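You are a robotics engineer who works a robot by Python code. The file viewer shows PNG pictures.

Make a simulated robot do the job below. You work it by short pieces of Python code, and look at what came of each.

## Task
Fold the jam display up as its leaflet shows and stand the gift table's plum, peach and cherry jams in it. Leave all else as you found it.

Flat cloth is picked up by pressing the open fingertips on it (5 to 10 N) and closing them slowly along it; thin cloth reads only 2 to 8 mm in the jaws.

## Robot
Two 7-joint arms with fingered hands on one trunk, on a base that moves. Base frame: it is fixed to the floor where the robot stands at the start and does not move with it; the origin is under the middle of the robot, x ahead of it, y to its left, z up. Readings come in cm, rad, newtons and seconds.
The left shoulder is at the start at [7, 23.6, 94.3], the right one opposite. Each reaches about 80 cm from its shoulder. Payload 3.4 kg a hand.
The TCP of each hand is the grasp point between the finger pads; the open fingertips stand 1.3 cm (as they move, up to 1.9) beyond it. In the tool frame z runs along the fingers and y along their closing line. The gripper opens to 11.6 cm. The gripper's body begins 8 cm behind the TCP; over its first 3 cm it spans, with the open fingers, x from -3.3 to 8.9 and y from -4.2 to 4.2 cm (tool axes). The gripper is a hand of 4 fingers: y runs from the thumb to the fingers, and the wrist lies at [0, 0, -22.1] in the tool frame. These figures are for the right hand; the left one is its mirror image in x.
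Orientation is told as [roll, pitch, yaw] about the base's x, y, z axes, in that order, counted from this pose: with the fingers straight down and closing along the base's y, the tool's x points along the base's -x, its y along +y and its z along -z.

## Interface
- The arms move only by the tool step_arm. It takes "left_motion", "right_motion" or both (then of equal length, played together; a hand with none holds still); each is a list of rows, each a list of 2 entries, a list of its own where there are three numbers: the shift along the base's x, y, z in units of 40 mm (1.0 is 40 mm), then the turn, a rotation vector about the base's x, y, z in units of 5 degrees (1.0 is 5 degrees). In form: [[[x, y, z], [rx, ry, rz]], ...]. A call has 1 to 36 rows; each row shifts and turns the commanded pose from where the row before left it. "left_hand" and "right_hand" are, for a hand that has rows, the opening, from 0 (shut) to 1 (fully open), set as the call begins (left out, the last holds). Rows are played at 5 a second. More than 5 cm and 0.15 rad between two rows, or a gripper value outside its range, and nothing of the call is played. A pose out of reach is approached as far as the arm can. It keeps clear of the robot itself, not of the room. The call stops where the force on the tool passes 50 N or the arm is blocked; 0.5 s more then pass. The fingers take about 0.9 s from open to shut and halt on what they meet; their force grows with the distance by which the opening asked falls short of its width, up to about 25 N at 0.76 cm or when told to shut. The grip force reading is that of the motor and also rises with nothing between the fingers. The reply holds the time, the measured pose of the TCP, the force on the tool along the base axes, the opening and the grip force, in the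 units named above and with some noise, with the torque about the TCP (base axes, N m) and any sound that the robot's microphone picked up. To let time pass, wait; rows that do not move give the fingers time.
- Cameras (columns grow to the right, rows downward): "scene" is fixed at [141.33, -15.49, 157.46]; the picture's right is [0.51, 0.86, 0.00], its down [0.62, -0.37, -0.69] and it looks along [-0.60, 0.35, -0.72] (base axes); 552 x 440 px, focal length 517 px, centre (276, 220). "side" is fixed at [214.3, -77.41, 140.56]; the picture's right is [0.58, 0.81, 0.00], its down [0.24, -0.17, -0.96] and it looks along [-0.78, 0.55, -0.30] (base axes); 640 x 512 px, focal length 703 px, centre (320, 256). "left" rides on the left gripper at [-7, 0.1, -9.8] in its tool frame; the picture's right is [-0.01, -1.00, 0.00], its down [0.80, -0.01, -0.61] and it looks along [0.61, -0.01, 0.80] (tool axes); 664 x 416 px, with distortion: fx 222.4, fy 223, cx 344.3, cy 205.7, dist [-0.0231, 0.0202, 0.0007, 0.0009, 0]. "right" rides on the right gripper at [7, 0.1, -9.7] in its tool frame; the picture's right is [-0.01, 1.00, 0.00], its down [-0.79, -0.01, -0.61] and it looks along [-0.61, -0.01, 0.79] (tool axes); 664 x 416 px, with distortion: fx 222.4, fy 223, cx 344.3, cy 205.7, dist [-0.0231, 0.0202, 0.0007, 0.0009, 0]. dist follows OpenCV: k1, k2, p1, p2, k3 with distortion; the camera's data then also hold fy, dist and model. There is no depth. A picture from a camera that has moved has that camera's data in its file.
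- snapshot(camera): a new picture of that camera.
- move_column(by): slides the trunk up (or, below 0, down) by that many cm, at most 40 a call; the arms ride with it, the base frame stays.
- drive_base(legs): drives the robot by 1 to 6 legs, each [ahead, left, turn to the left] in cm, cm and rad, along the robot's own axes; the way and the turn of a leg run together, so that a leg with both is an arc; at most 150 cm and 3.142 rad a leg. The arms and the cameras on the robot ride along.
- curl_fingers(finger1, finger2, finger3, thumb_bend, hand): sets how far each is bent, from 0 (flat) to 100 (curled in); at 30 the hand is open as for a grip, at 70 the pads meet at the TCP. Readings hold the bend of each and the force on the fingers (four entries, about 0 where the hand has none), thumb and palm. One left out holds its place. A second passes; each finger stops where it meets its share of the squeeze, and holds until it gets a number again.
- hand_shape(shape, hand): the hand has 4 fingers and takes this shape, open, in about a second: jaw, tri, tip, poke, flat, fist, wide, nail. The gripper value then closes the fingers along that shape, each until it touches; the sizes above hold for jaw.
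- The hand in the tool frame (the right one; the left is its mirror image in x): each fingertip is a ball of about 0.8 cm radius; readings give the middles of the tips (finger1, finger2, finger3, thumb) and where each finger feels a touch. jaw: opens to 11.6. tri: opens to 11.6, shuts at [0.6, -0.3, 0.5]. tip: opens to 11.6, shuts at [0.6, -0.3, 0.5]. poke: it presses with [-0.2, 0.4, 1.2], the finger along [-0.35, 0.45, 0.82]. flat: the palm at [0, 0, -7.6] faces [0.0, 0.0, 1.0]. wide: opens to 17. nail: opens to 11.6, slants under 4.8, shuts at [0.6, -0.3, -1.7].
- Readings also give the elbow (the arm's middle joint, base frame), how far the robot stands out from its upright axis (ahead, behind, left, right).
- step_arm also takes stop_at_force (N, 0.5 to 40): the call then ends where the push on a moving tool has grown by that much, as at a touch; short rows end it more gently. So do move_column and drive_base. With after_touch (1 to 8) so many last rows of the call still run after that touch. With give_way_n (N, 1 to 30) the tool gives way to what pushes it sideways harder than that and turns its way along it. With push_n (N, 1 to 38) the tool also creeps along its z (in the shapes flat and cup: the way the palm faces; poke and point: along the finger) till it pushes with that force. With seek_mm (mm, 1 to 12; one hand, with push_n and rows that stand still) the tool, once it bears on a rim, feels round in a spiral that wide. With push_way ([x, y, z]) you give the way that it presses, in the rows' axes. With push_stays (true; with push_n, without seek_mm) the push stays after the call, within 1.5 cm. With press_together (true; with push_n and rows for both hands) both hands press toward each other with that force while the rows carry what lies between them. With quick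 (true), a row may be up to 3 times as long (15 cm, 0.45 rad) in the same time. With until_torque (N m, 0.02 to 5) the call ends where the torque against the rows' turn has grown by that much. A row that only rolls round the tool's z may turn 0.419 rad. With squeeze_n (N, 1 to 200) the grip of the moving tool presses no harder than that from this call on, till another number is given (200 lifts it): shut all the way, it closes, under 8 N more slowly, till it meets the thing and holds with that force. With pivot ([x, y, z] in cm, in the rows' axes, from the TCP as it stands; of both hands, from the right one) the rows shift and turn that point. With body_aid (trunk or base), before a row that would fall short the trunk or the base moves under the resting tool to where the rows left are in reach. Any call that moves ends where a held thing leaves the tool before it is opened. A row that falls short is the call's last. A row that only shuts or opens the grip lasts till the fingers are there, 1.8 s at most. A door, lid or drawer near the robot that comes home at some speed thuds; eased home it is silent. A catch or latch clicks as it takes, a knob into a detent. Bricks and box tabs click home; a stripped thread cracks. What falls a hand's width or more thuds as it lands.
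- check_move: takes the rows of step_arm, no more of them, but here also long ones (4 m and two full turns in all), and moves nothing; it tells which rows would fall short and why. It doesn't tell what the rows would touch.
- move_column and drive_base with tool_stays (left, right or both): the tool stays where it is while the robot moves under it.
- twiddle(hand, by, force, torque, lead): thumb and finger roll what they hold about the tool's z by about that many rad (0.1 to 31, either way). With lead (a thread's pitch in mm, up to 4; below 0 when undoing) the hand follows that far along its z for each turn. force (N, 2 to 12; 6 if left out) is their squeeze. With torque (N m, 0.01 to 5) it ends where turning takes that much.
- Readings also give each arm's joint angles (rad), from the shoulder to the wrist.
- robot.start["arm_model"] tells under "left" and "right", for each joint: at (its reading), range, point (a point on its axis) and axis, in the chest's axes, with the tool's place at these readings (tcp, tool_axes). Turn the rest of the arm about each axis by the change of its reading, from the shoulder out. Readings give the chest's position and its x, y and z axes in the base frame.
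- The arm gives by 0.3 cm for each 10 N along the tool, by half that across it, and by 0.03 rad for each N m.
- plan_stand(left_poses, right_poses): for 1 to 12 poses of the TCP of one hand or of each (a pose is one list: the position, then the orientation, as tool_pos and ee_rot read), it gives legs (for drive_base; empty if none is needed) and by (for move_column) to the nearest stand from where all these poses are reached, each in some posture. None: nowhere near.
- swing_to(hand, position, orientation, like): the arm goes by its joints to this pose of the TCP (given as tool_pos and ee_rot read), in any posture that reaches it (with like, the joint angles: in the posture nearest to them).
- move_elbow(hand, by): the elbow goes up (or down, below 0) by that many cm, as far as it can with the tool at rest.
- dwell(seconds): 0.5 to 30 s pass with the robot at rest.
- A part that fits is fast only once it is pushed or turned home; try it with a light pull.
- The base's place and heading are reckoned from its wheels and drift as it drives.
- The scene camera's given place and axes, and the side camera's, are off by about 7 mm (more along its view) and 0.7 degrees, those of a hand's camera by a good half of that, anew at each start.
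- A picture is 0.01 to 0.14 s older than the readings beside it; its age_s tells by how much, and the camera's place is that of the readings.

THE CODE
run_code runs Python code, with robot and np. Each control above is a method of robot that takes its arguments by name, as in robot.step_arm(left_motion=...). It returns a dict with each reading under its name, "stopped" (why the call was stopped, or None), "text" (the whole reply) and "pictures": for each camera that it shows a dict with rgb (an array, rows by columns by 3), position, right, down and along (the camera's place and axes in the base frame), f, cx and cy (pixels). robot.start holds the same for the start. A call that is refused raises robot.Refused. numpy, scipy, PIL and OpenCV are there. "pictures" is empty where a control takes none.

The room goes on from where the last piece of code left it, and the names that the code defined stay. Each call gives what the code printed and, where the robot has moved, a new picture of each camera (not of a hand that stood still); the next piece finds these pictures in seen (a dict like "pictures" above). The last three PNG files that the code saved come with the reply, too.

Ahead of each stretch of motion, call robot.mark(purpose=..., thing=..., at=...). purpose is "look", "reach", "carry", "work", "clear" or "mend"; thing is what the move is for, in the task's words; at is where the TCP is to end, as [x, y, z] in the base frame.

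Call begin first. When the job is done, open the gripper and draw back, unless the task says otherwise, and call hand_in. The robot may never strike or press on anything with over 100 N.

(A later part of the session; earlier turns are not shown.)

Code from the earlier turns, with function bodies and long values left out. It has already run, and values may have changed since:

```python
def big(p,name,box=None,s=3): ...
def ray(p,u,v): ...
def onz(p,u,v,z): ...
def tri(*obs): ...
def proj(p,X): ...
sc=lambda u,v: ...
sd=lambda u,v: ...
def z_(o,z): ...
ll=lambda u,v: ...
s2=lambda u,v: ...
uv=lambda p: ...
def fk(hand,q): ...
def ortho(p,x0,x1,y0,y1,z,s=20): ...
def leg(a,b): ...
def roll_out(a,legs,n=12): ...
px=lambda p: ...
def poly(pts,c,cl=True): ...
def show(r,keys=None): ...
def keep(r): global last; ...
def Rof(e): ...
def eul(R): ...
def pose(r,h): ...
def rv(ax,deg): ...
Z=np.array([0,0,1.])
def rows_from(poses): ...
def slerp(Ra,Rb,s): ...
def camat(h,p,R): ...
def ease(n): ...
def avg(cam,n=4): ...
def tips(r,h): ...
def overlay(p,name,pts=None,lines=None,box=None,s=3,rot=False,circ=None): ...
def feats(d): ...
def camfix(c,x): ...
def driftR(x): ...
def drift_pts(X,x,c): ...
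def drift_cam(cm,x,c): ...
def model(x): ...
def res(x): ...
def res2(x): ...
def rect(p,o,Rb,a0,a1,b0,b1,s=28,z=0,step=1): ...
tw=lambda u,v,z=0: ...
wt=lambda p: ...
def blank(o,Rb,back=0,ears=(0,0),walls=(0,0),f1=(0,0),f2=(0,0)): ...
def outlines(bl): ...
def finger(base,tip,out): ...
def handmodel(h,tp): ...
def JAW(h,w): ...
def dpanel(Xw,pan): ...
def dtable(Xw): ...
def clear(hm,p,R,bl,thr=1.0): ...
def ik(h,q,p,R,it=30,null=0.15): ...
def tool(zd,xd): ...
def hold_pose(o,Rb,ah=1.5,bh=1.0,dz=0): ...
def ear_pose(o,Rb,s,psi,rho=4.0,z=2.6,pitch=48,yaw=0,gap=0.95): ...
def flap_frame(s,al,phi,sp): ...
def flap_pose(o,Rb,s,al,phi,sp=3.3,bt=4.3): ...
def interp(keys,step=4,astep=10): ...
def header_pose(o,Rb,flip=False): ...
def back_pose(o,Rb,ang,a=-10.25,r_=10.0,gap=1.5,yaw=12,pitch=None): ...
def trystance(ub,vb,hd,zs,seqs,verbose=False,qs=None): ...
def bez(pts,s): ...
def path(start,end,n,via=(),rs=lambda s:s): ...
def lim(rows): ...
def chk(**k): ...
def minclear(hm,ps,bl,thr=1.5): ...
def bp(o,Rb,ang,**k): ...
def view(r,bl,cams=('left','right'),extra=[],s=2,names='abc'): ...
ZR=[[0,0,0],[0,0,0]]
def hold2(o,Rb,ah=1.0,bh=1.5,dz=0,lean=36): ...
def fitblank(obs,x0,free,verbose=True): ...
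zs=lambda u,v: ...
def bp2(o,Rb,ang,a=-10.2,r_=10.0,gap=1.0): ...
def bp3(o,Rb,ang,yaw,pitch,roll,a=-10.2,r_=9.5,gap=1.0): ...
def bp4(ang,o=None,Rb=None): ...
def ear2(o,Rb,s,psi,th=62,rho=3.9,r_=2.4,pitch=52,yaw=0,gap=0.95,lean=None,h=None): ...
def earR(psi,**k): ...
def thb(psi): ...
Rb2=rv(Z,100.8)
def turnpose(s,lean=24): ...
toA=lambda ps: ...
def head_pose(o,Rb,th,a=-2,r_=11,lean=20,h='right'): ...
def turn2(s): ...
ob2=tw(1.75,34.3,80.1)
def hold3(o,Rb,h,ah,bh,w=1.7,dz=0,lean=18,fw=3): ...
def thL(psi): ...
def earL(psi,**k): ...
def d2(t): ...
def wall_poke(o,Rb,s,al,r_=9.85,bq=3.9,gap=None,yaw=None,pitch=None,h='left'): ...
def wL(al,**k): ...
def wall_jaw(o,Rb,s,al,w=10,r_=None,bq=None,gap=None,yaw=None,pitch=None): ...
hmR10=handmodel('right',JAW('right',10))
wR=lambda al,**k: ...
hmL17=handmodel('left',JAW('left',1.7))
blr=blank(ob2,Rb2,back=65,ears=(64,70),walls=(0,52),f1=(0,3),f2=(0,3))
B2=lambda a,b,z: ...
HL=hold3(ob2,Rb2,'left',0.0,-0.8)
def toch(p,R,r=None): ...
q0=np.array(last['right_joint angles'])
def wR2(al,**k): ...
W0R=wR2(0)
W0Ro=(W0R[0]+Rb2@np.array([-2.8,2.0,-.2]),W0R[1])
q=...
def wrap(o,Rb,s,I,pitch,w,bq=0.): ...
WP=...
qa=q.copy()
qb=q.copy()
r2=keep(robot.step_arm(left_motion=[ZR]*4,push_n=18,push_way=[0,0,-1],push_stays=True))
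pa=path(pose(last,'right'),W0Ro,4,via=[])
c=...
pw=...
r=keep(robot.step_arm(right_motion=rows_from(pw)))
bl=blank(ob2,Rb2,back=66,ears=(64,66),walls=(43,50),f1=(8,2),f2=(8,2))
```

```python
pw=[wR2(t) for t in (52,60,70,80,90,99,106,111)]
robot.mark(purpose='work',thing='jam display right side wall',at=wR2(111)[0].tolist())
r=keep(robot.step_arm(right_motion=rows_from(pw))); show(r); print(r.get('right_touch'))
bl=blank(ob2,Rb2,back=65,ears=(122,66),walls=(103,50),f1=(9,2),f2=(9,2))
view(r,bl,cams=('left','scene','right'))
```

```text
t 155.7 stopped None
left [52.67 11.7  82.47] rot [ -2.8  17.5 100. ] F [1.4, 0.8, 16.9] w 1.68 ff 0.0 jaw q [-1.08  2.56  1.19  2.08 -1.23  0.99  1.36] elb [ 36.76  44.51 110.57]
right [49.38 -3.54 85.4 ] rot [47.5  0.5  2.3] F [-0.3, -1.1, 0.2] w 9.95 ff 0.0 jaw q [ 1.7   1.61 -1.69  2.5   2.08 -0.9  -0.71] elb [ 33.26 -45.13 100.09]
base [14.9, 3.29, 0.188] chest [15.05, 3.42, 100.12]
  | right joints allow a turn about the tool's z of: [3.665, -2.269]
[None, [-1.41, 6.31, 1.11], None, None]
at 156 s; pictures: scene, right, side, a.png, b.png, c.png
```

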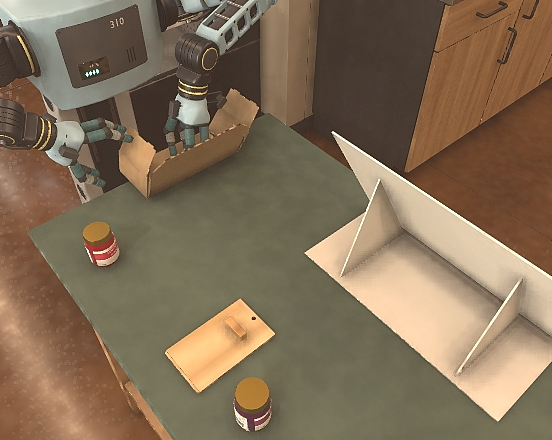

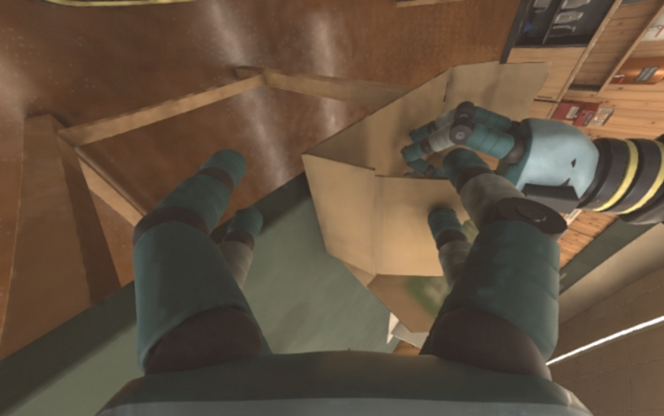

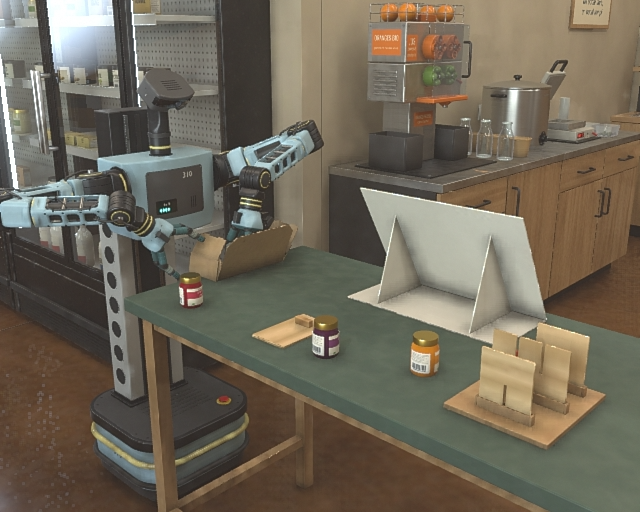

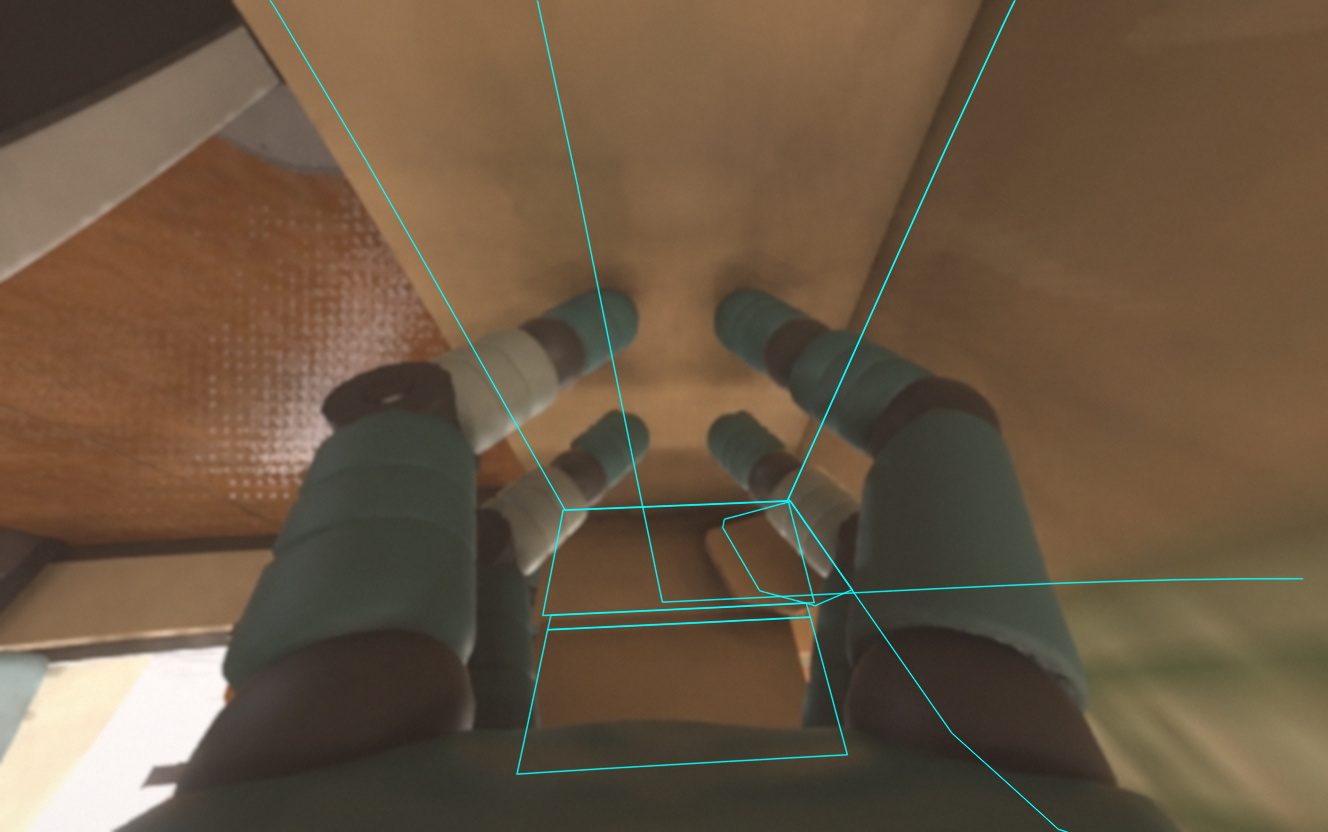

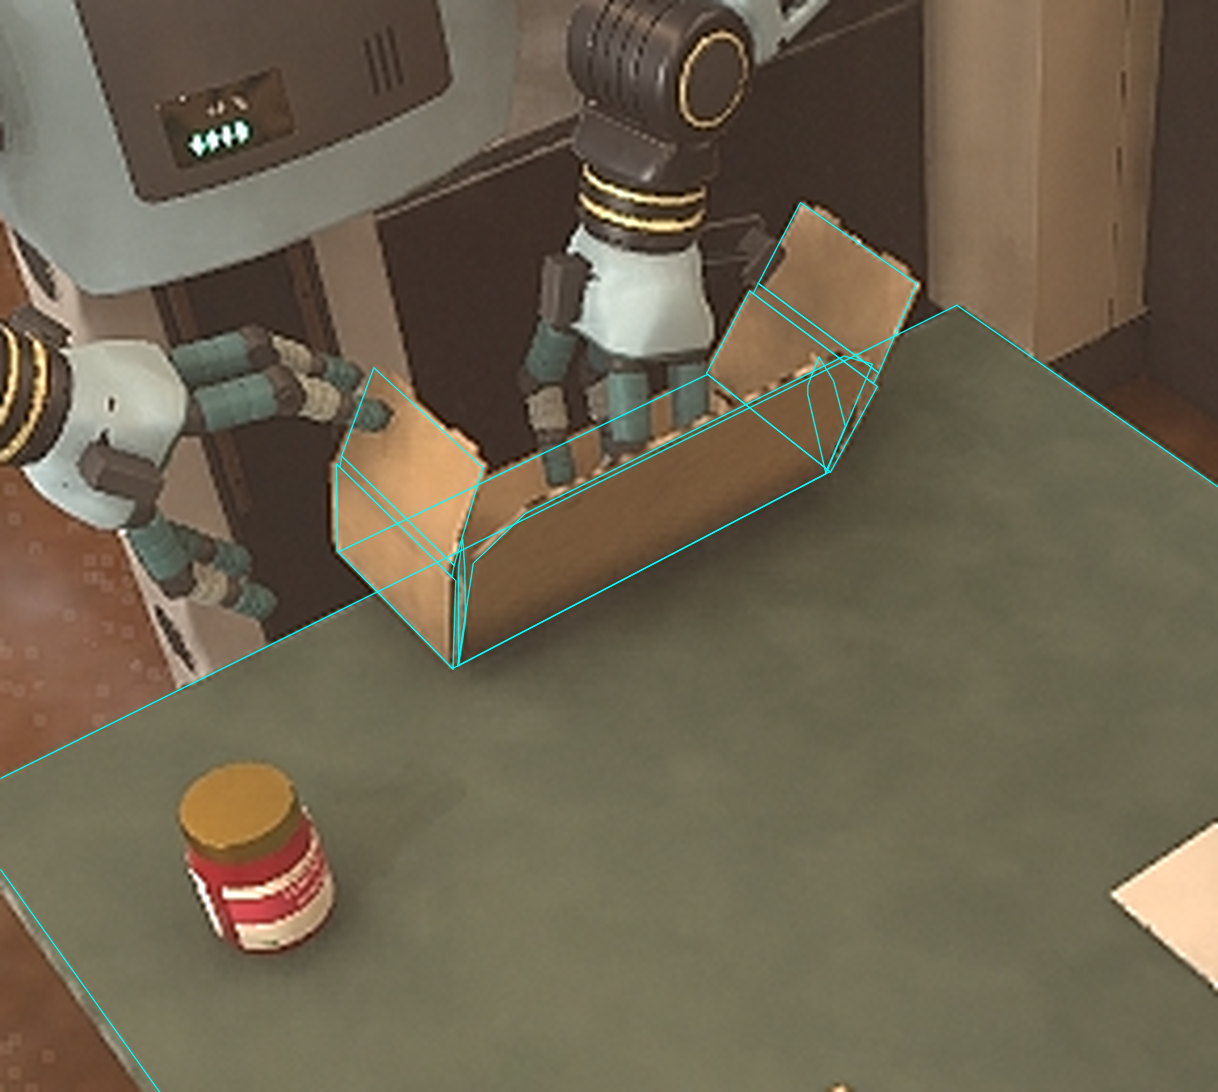

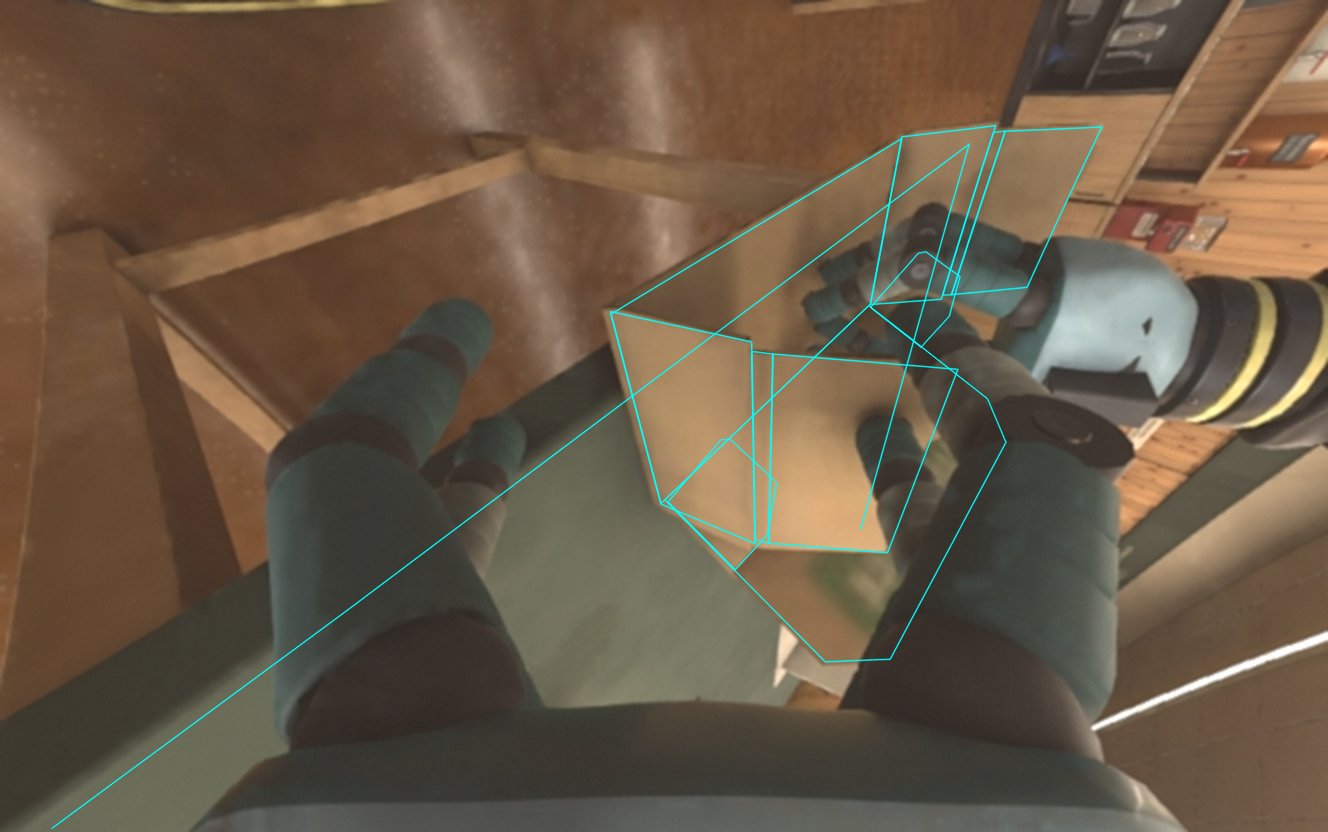

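```python
wR4=lambda al,**k: wall_jaw(ob2,Rb2,-1,al,w=4.5,**k)
hmR45=handmodel('right',JAW('right',4.5)); hmL40=handmodel('left',JAW('left',4.0))
pr=[pose(last,'right')]+[wR4(100,yaw=8,pitch=41,r_=9.0),wR4(88,yaw=7,pitch=36),wR4(75,yaw=6,pitch=31),wR4(63,yaw=5,pitch=27),wR4(53,yaw=3,pitch=24,bq=3.5),wR4(48,yaw=1,pitch=22,gap=1.6,bq=3.6,r_=9.5),wR4(48,yaw=0,pitch=22,gap=2.3,bq=3.6,r_=9.7)]
Lm=pose(last,'left'); Lc=(Lm[0]-Z*.75,Lm[1])
Hpre=head_pose(ob2,Rb2,66,a=4,r_=17.0,h='left'); Hg=head_pose(ob2,Rb2,66,a=4,r_=11,h='left')
plh=path(Lc,Hpre,10,via=[B2(0,-.8,12),B2(2,-4,19)])
pl=[Lc]*6+plh
pr+= [pr[-1]]*(len(pl)-len(pr))
blr=blank(ob2,Rb2,back=66,ears=(68,68),walls=(50,50),f1=(2,2),f2=(2,2))
print(lim(rows_from(pl)),lim(rows_from(pr)))
print(minclear(hmL17,plh[2:],blr,2.5)); print(clear(hmR45,*pr[-1],blr,2.5))
for p,R in pr[:8]: print(np.round(Rb2.T@(p-ob2),1))
chk(left_motion=rows_from(pl),right_motion=rows_from(pr))
o3=tw(6.5,34.3,80.1)
chk(left_motion=rows_from(plh+[Hg,head_pose(o3,Rb2,89,a=4,r_=11,h='left')]))
```

```text
(np.float64(2.81), np.float64(3.32)) (np.float64(2.14), np.float64(5.1))
{'th:back': (1.13, 7), 'f3:back': (2.42, 7), 'f1:back': (1.79, 8)}
{'f2:flap0': 2.01, 'f3:table': 0.79}
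[-13.5   5.7   5.3]
[-13.7   5.6   7.4]
[-15.5   5.5   7.4]
[-17.4   5.4   6.7]
[-19.1   5.4   5.6]
[-20.4   5.5   4.6]
[-21.5   5.5   3.6]
[-22.2   5.5   3.2]
left hand would fall short: row 11, 12, 13, 14, 15, 16 (row 11: joint 1, 2 at its end (1 is at the shoulder); short by 2.6 cm and 0.052 rad; another posture of the arm reaches the last pose; with body_aid the robot looks for a place from which the rows are in reach)
left fingertips at the last pose, as now bent (base frame): [[61.8, 18.4, 95.2], [63.0, 15.0, 96.4], [65.9, 15.5, 95.1], [64.8, 18.9, 93.9]]
right fingertips at the last pose, as now bent (base frame): [[48.8, -9.7, 88.4], [52.6, -9.0, 88.5], [53.5, -13.3, 77.8], [49.7, -14.0, 77.8]]
left hand would fall short: row 5, 6, 7, 8, 9, 10, 11, 12 (row 5: joint 1, 2 at its end (1 is at the shoulder); short by 2.5 cm and 0.052 rad; another posture of the arm reaches the last pose; with body_aid the robot looks for a place from which the rows are in reach)
left fingertips at the last pose, as now bent (base frame): [[60.1, 18.1, 89.9], [60.9, 14.6, 91.3], [64.0, 15.2, 91.2], [63.5, 18.6, 89.9]]
at 156 s; pictures: scene, side
```

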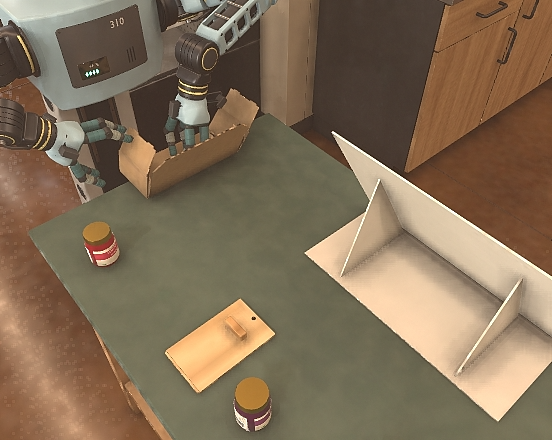

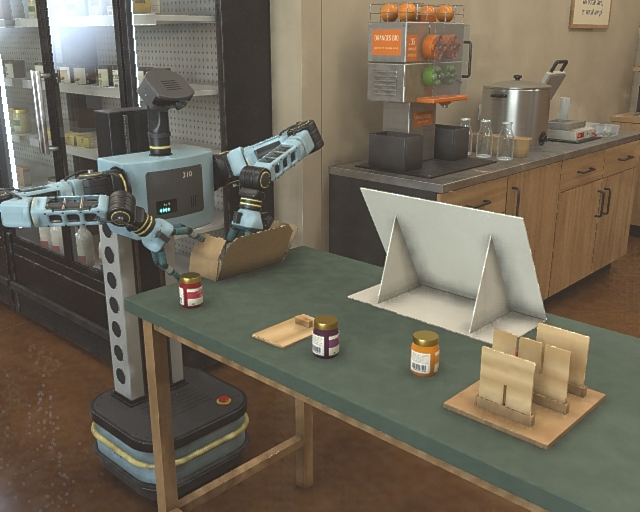

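```python
HpreR=head_pose(ob2,Rb2,66,a=-4,r_=17.0,h='right'); HgR=head_pose(ob2,Rb2,66,a=-4,r_=11,h='right'); HuR=head_pose(o3,Rb2,89,a=-4,r_=11,h='right')
pr0=[pose(last,'right')]+[wR4(100,yaw=8,pitch=41,r_=9.0),wR4(88,yaw=7,pitch=36),wR4(75,yaw=7,pitch=32),wR4(64,yaw=7,pitch=30,r_=9.6),wR4(56,yaw=7,pitch=30,r_=10.4)]
pr1=path(pr0[-1],HpreR,12,via=[B2(-27,7,14),B2(-17,2,23),B2(-6,-11,22)],rs=lambda s:s)
print(lim(rows_from(pr0+pr1[1:])), minclear(hmR45,pr1[1:],blr,2.5))
chk(right_motion=rows_from(pr0+pr1[1:]+[HgR,HuR]))
WL0=wrap(o3,Rb2,1,(-8.6,5.9),22,4.5); WL0w=(WL0[0]+Rb2@np.array([1.5,3,2.]),WL0[1])
pl1=path(Lc,WL0w,16,via=[B2(0,-.8,10),B2(8,9,18),B2(26,9,17)])
print(lim(rows_from(pl1)), minclear(hmL17,pl1[2:],blr,2.5))
chk(left_motion=rows_from(pl1+[wrap(o3,Rb2,1,I,pt,w) for I,pt,w in WP]))
def simq(h,ps,q=None,step=1):
    q=np.array(last[h+'_joint angles']) if q is None else q
    for i,(p,R) in enumerate(ps):
        q,e,el=ik(h,q,*toch(p,R),it=20)
        if i%step==0 or e>.3: print(i,np.round(q,2),round(e,2))
simq('left',pl1+[wrap(o3,Rb2,1,I,pt,w) for I,pt,w in WP],step=2)
simq('right',pr0+pr1[1:]+[HgR,HuR],step=2)
```

```text
(np.float64(4.4), np.float64(9.31)) {'f1:flap0': (1.76, 0), 'f2:flap0': (0.28, 0), 'th:back': (2.28, 9)}
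every row is in reach
right fingertips at the last pose, as now bent (base frame): [[58.4, 6.3, 90.0], [57.7, 9.8, 91.3], [69.1, 12.0, 91.2], [69.7, 8.5, 89.9]]
(np.float64(3.1), np.float64(7.95)) {'f1:base': (2.2, 0), 'f1:table': (2.4, 0), 'th:base': (2.03, 0), 'th:table': (2.23, 0), 'th:flap1': (2.41, 9), 'f3:flap1': (2.46, 10), 'f3:table': (2.25, 14)}
every row is in reach
left fingertips at the last pose, as now bent (base frame): [[53.3, 21.1, 82.7], [57.0, 21.9, 82.7], [56.4, 25.0, 82.7], [52.8, 24.4, 82.7]]
0 [-1.06  2.57  1.14  2.06 -1.22  0.95  1.34] 0.97
1 [-1.02  2.57  1.13  2.04 -1.12  0.94  1.33] 0.55
2 [-0.97  2.56  1.11  2.04 -1.01  0.94  1.32] 0.0
4 [-0.87  2.45  1.07  2.06 -0.8   0.95  1.32] 0.0
6 [-0.72  2.26  0.97  2.13 -0.6   1.    1.35] 0.0
8 [-0.52  1.99  0.78  2.2  -0.5   1.12  1.41] 0.0
10 [-0.33  1.67  0.56  2.18 -0.55  1.3   1.56] 0.0
12 [-0.29  1.41  0.49  2.08 -0.65  1.44  1.7 ] 0.0
14 [-0.32  1.4   0.36  1.94 -0.61  1.39  1.67] 0.0
16 [-0.48  1.71  0.19  1.83 -0.25  1.19  1.38] 0.0
18 [-0.63  2.04  0.29  1.86 -0.02  1.    1.31] 0.0
20 [-0.58  2.25  0.4   1.97 -0.11  0.82  1.58] 0.0
22 [-0.75  2.57  0.79  1.93 -0.86  1.02  2.48] 0.3
23 [-0.89  2.57  0.96  1.9  -1.08  1.23  2.64] 0.48
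0 [ 1.66  1.6  -1.65  2.49  2.09 -0.9  -0.72] 0.0
2 [ 1.61  1.7  -1.6   2.44  2.31 -0.93 -0.96] 0.0
4 [ 1.56  1.82 -1.68  2.35  2.48 -0.97 -1.28] 0.0
6 [ 1.6   1.83 -1.64  2.28  2.52 -1.12 -1.35] 0.0
8 [ 1.68  1.69 -1.52  2.15  2.57 -1.34 -1.39] 0.0
10 [ 1.69  1.35 -1.36  1.93  2.55 -1.5  -1.43] 0.0
12 [ 1.7   0.89 -1.28  1.57  2.43 -1.67 -1.55] 0.0
14 [ 1.75  0.48 -1.32  1.13  2.28 -1.84 -1.86] 0.0
16 [ 1.78  0.22 -1.4   0.8   2.18 -1.92 -2.19] 0.0
18 [ 1.68  0.33 -1.45  1.09  2.14 -1.77 -2.19] 0.0
at 156 s; pictures: scene, side
```

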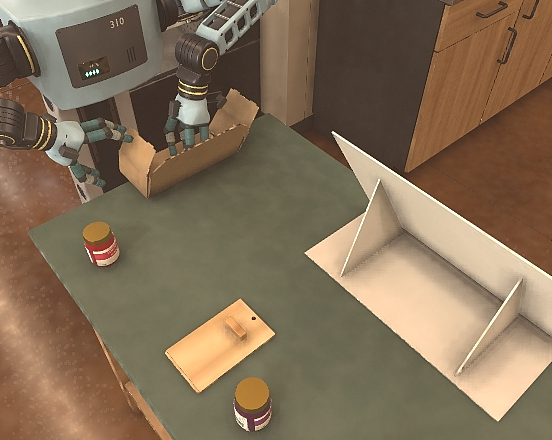

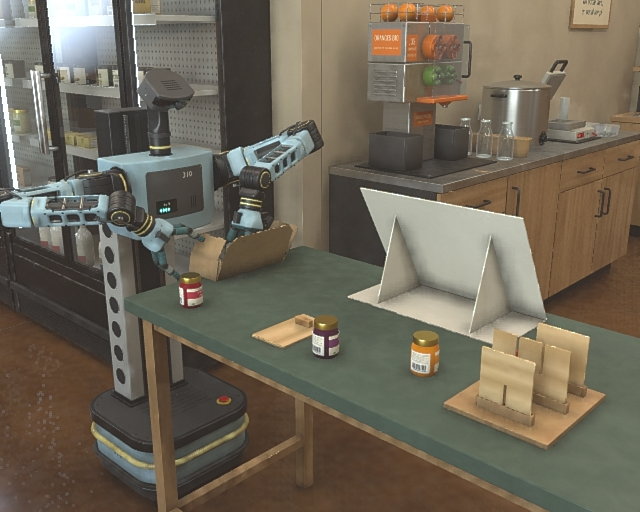

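```python
Hm=head_pose(ob2,Rb2,66,a=-4,r_=14.5,h='right')
pr1=[(bez([pr0[-1][0],B2(-27,7,14),B2(-17,2,22),B2(-4,-14.5,23),HgR[0]],s),slerp(pr0[-1][1],HgR[1],min(1,(s/.8))**1.0)) for s in np.concatenate([np.linspace(0,.8,14),[.86,.91,.95,.98,1]])]
pr=pr0+pr1[1:]
print(lim(rows_from(pr)), minclear(hmR45,pr1[2:],blr,2.0))
Lw=(B2(25.5,5.5,9.5),WL0[1])
pl1=path(Lc,Lw,15,via=[B2(0,-.8,10),B2(8,9,17),B2(24,8,17)])
pl=[Lc]*6+pl1; pl+=[pl[-1]]*(len(pr)-len(pl))
print(len(pl),len(pr),lim(rows_from(pl)), minclear(hmL17,pl1[3:],blr,2.5))
for p,R in pr1[-7:]: print(np.round(Rb2.T@(p-ob2),1),clear(hmR45,p,R,blr,2.5))
chk(left_motion=rows_from(pl),right_motion=rows_from(pr))
simq('left',pl1,step=3)
```

```text
(np.float64(2.74), np.float64(6.92)) {'th:back': (0.64, 12), 'f3:back': (1.35, 13)}
24 24 (np.float64(3.3), np.float64(8.5)) {}
[-8.2 -8.3 18.4] {}
[-6.6 -9.6 17.3] {'th:back': 1.36}
[ -5.4 -10.5  15.7] {'f3:back': 1.76, 'th:back': 0.64}
[ -4.6 -10.8  14.1] {'f3:back': 1.35, 'th:back': 1.09}
[ -4.2 -10.8  12.4] {'f3:back': 1.69, 'th:back': 1.69}
[ -4.  -10.5  11.1] {'f1:back': 2.29, 'f2:back': 2.29, 'f3:back': 2.01, 'th:back': 2.01}
[ -4.  -10.2  10. ] {'f1:back': 2.15, 'f2:back': 2.15, 'f3:back': 2.15, 'th:back': 2.15}
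every row is in reach
left fingertips at the last pose, as now bent (base frame): [[40.5, 33.4, 91.0], [44.2, 34.2, 90.9], [44.0, 35.4, 87.9], [40.4, 34.7, 87.8]]
right fingertips at the last pose, as now bent (base frame): [[58.0, 6.2, 91.4], [57.8, 9.8, 92.7], [68.2, 11.8, 88.0], [68.4, 8.2, 86.8]]
0 [-1.06  2.57  1.14  2.06 -1.22  0.95  1.34] 0.97
1 [-1.02  2.57  1.13  2.04 -1.12  0.94  1.33] 0.51
3 [-0.92  2.51  1.09  2.04 -0.89  0.94  1.32] 0.0
6 [-0.7   2.22  0.94  2.15 -0.57  1.01  1.36] 0.0
9 [-0.35  1.72  0.61  2.22 -0.54  1.26  1.56] 0.0
12 [-0.35  1.21  0.65  2.14 -0.71  1.55  1.87] 0.0
15 [-0.49  1.09  0.69  2.07 -0.74  1.54  1.93] 0.0
at 156 s; pictures: scene, side
```

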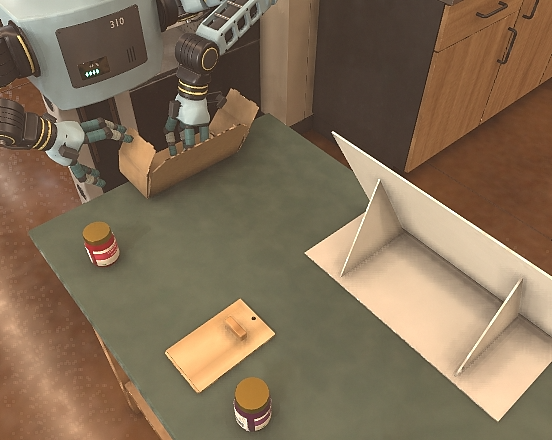

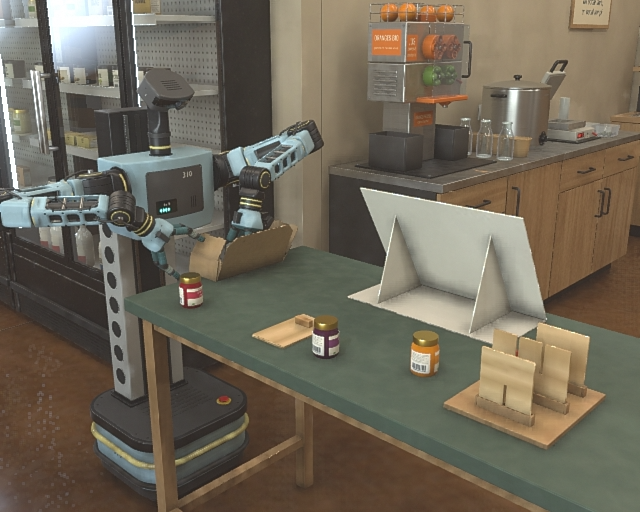

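```python
pr1=[(bez([pr0[-1][0],B2(-27,7,14),B2(-16,0,23),B2(-4,-16.2,24.5),HgR[0]],s),slerp(pr0[-1][1],HgR[1],min(1,(s/.8))**1.0)) for s in np.concatenate([np.linspace(0,.8,14),[.86,.91,.95,.98,1]])]
pr=pr0+pr1[1:]
pl1=path(Lc,Lw,17,via=[B2(0,-.8,10),B2(8,9,17),B2(24,8,17)])
pl=[Lc]*6+pl1
print(len(pl),len(pr),lim(rows_from(pl)),lim(rows_from(pr)),minclear(hmR45,pr1[2:],blr,2.0))
c=robot.check_move(left_motion=rows_from(pl),right_motion=rows_from(pr)); print(c['text'][:200])
if c['text'].startswith('every row'):
    robot.mark(purpose='reach',thing='jam display header',at=HgR[0].tolist())
    r=keep(robot.step_arm(left_motion=rows_from(pl),right_motion=rows_from(pr),right_hand=0.39)); show(r)
    view(r,blr,cams=('left','scene','right'))
```

```text
24 24 (np.float64(2.91), np.float64(7.5)) (np.float64(2.81), np.float64(6.92)) {'th:back': (1.43, 13), 'f3:back': (1.87, 14)}
every row is in reach
left fingertips at the last pose, as now bent (base frame): [[40.5, 33.4, 90.9], [44.2, 34.2, 90.9], [44.0, 35.4, 87.9], [40.4, 34.7, 87.8]]
right fingertips at the last pose, as
t 161.8 stopped None
left [42.27 35.02 89.62] rot [  67.6    0.1 -168.8] F [0.3, -0.9, 0.1] w 1.68 ff 0.1 jaw q [-0.82  1.19  0.92  2.1  -0.63  1.44  1.81] elb [ 7.88 52.89 93.6 ]
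right [63.35  8.87 90.27] rot [ 25.1 -18.7  92.8] F [-0.7, -0.3, 0.3] w 4.47 ff 0.0 jaw q [ 1.79  0.35 -1.63  1.11  2.29 -1.69 -2.25] elb [ 53.11 -20.39 105.76]
base [14.9, 3.29, 0.188] chest [15.06, 3.67, 100.38]
  | left joints allow a turn about the tool's z of: [5.236, -1.222]
  | right joints allow a turn about the tool's z of: [5.411, -0.873]
at 162 s; pictures: scene, right, left, side, a.png, b.png, c.png
```

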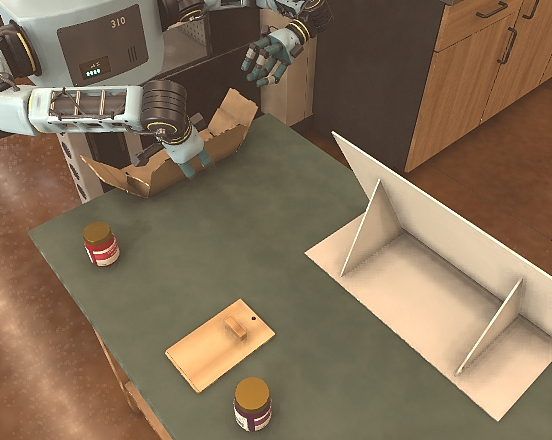

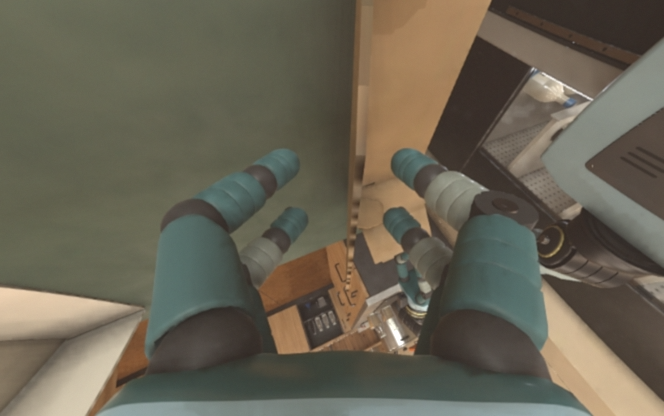

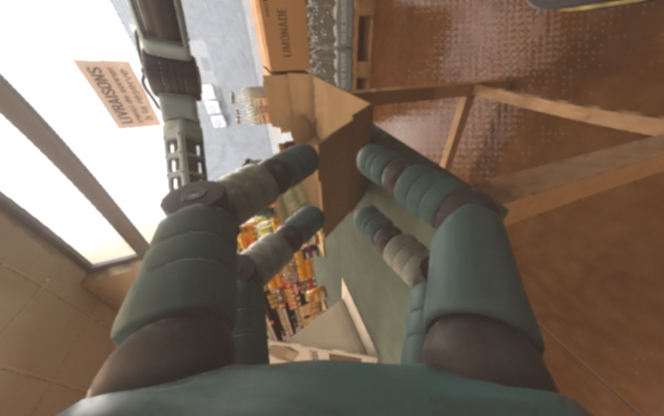

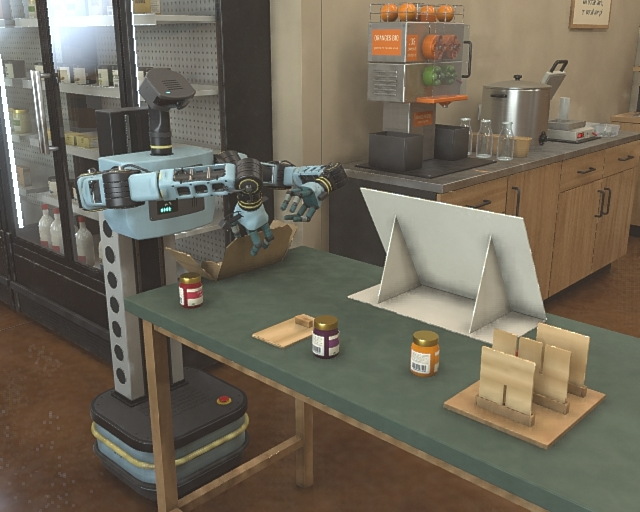

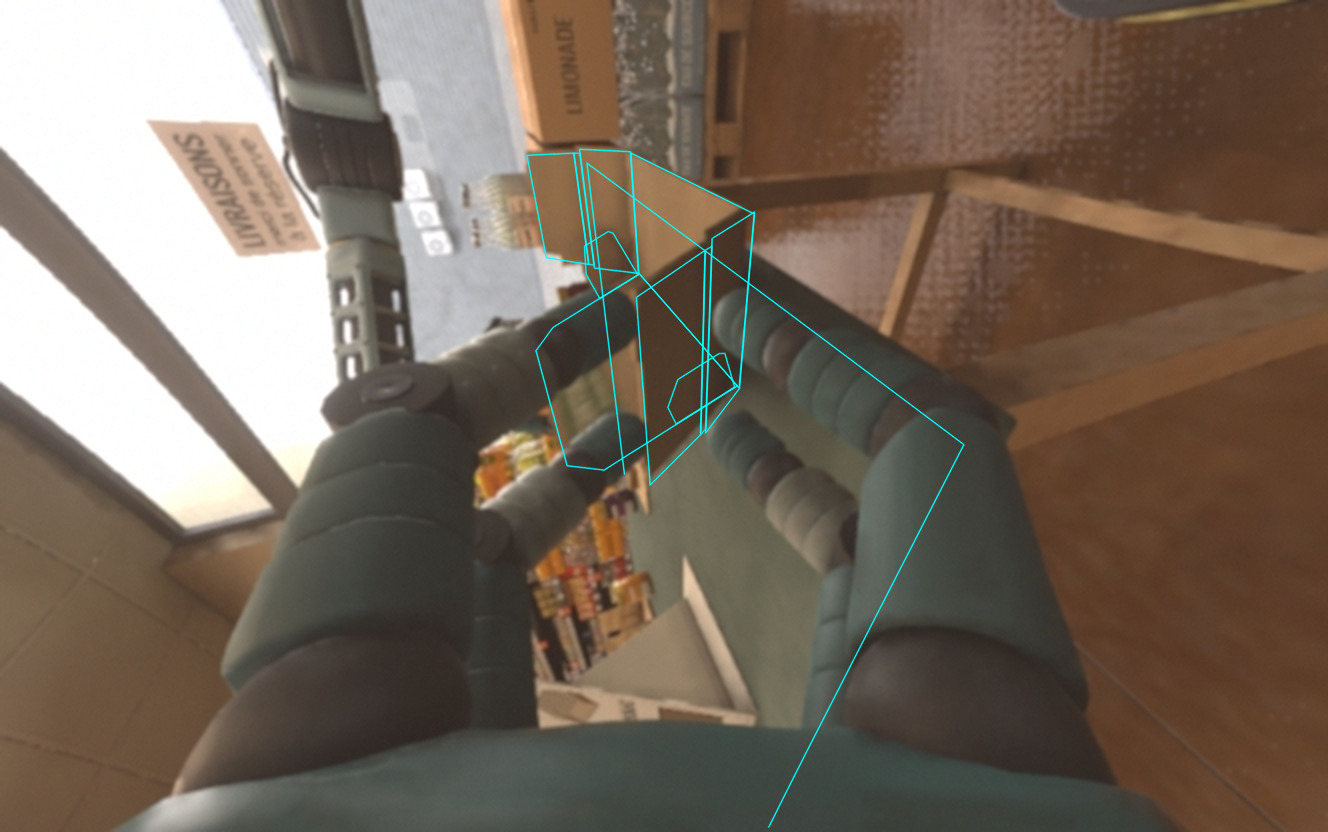

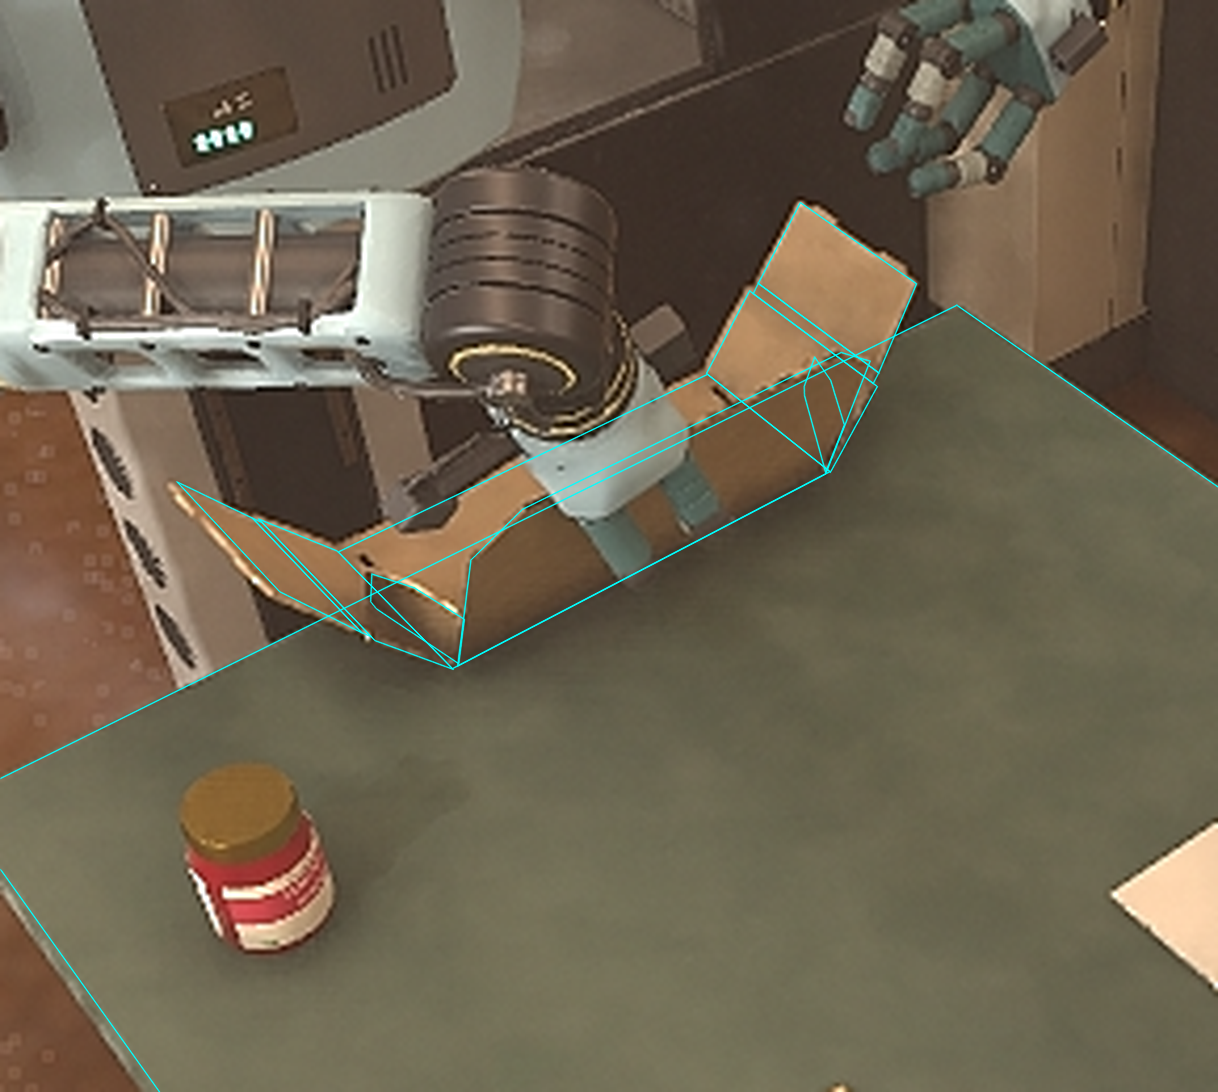

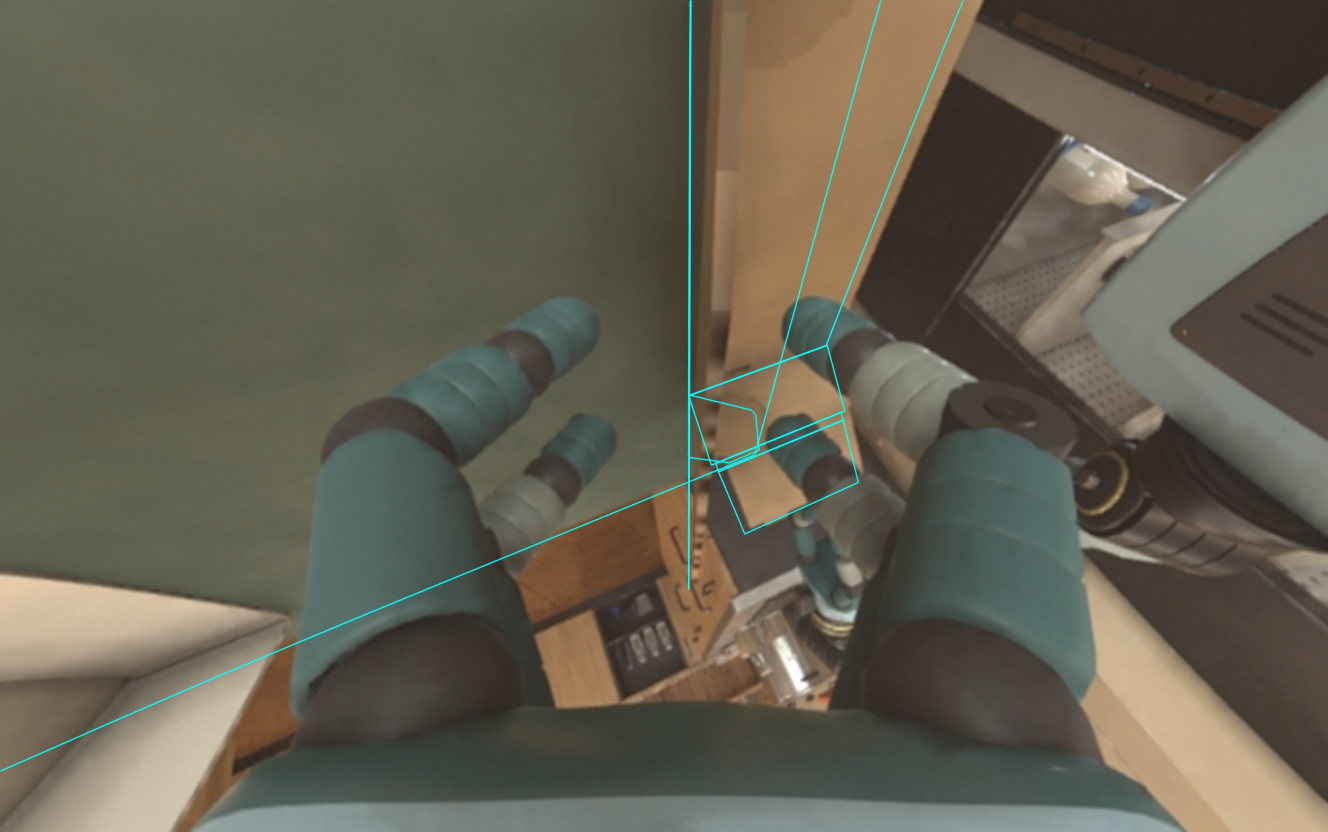

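```python
Rn=pose(last,'right')
sh=Rb2@np.array([0,-5.2,0])
pr=[Rn,Rn]+[(Rn[0]+sh*s,Rn[1]) for s in ease(6)[1:]]
Lp=wrap(o3,Rb2,1,(-10.6,6.6),22,4.5)
pl=[pose(last,'left')]+path(pose(last,'left'),Lp,6,via=[B2(27,2,5.5)])
print(lim(rows_from(pl)),lim(rows_from(pr)))
hmL45=handmodel('left',JAW('left',4.5))
for i,(p,R) in enumerate(pl): print(clear(hmL45,p,R,blank(ob2+(pr[i][0]-Rn[0]),Rb2,back=66,ears=(68,68),walls=(50,50),f1=(2,2),f2=(2,2)),2.5))
simq('left',pl+[wrap(o3,Rb2,1,I,pt,w) for I,pt,w in WP])
chk(left_motion=rows_from(pl),right_motion=rows_from(pr))
```

```text
(np.float64(2.45), np.float64(0.13)) (np.float64(1.06), np.float64(0.0))
{}
{}
{}
{}
{'f3:table': 2.25}
{'f3:table': 1.27, 'th:table': 1.27}
{'f3:table': 0.6, 'th:table': 0.6}
{'f3:table': 0.24, 'th:table': 0.24}
0 [-0.7   1.17  0.81  2.08 -0.67  1.46  1.84] 0.0
1 [-0.63  1.14  0.76  2.08 -0.69  1.48  1.87] 0.0
2 [-0.57  1.15  0.69  2.04 -0.71  1.48  1.85] 0.0
3 [-0.51  1.2   0.58  1.98 -0.7   1.45  1.79] 0.0
4 [-0.43  1.3   0.42  1.9  -0.65  1.4   1.7 ] 0.0
5 [-0.19  1.52  0.01  1.82 -0.45  1.28  1.51] 0.0
6 [ 0.19  1.31 -0.23  1.74 -0.66  1.37  1.67] 0.0
7 [ 0.33  1.23 -0.33  1.68 -0.72  1.39  1.7 ] 0.0
8 [ 0.36  1.21 -0.39  1.76 -0.75  1.31  1.75] 0.0
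9 [ 0.53  1.21 -0.47  1.86 -0.86  1.27  1.94] 0.0
10 [ 0.72  1.16 -0.59  1.94 -1.01  1.28  2.15] 0.0
11 [ 0.86  1.08 -0.71  1.98 -1.14  1.28  2.31] 0.0
12 [ 1.09  0.96 -0.91  1.99 -1.35  1.42  2.52] 0.0
13 [ 1.4   0.74 -1.21  1.93 -1.53  1.68  2.75] 0.0
14 [ 1.56  0.69 -1.4   1.9  -1.53  1.72  2.79] 0.0
every row is in reach
left fingertips at the last pose, as now bent (base frame): [[50.7, 34.3, 85.6], [54.4, 35.0, 85.5], [54.2, 36.2, 82.5], [50.6, 35.6, 82.4]]
right fingertips at the last pose, as now bent (base frame): [[65.5, 7.6, 90.4], [65.3, 11.2, 91.6], [70.8, 12.3, 89.1], [71.0, 8.7, 87.9]]
at 162 s; pictures: scene, side
```

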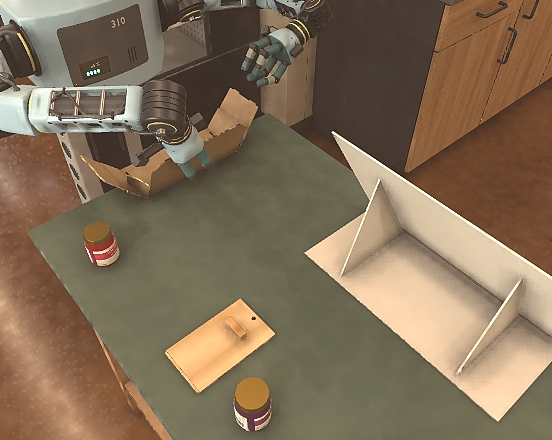

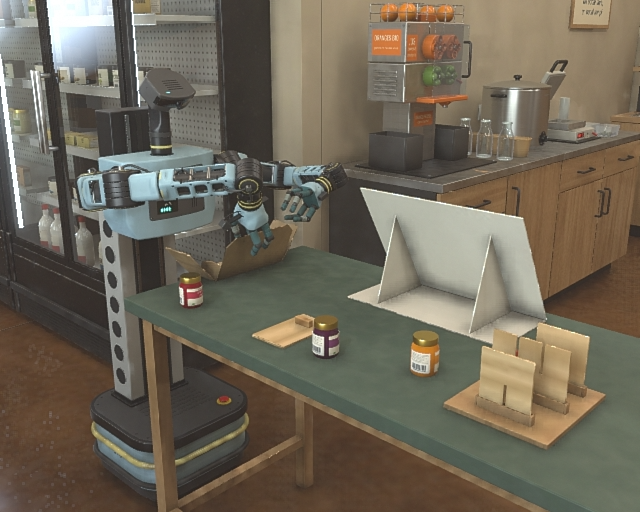

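```python
Lp=wrap(o3,Rb2,1,(-10.6,7.4),25,4.0)
pl=[pose(last,'left')]+path(pose(last,'left'),Lp,6,via=[B2(26,2,6)])
print([clear(hmL40,p,R,blank(ob2+(pr[i][0]-Rn[0]),Rb2,back=66,ears=(68,68),walls=(50,50),f1=(2,2),f2=(2,2)),2.5) for i,(p,R) in enumerate(pl)][-1])
robot.mark(purpose='carry',thing='jam display',at=pr[-1][0].tolist())
r=keep(robot.step_arm(left_motion=rows_from(pl),right_motion=rows_from(pr),right_hand=0,left_hand=4.0/11.6,squeeze_n=24)); show(r); print(r.get('right_touch'),r['right_finger_force'])
bl=blank(o3,Rb2,back=66,ears=(68,68),walls=(50,50),f1=(2,2),f2=(2,2))
view(r,bl,cams=('left','scene','right'))
```

```text
{'f3:table': 1.62, 'th:table': 1.62}
t 165.3 stopped None
left [52.39 35.69 85.3 ] rot [  65.2    0.2 -169.3] F [0.6, 0.2, -0.3] w 3.92 ff 0.0 jaw q [-0.85  1.75  0.61  1.74 -0.29  1.2   1.43] elb [ 19.14  55.4  102.52]
right [68.45  9.81 90.25] rot [ 25.2 -18.2  92.8] F [-0.9, 0.2, 0.4] w 0.0 ff 23.6 jaw q [ 1.75  0.08 -1.63  0.57  2.23 -1.86 -2.47] elb [ 52.74 -12.94 104.94]
base [14.9, 3.29, 0.188] chest [15.1, 3.7, 100.38]
  | left joints allow a turn about the tool's z of: [4.363, -2.269]
  | right joints allow a turn about the tool's z of: [5.585, -0.524]
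[[1.9, 0.15, 0.56], [-1.83, 0.16, 0.42], [-1.86, -0.2, 0.44], [1.81, -0.08, 0.31]] 23.6
at 165 s; pictures: scene, right, left, side, a.png, b.png, c.png
```

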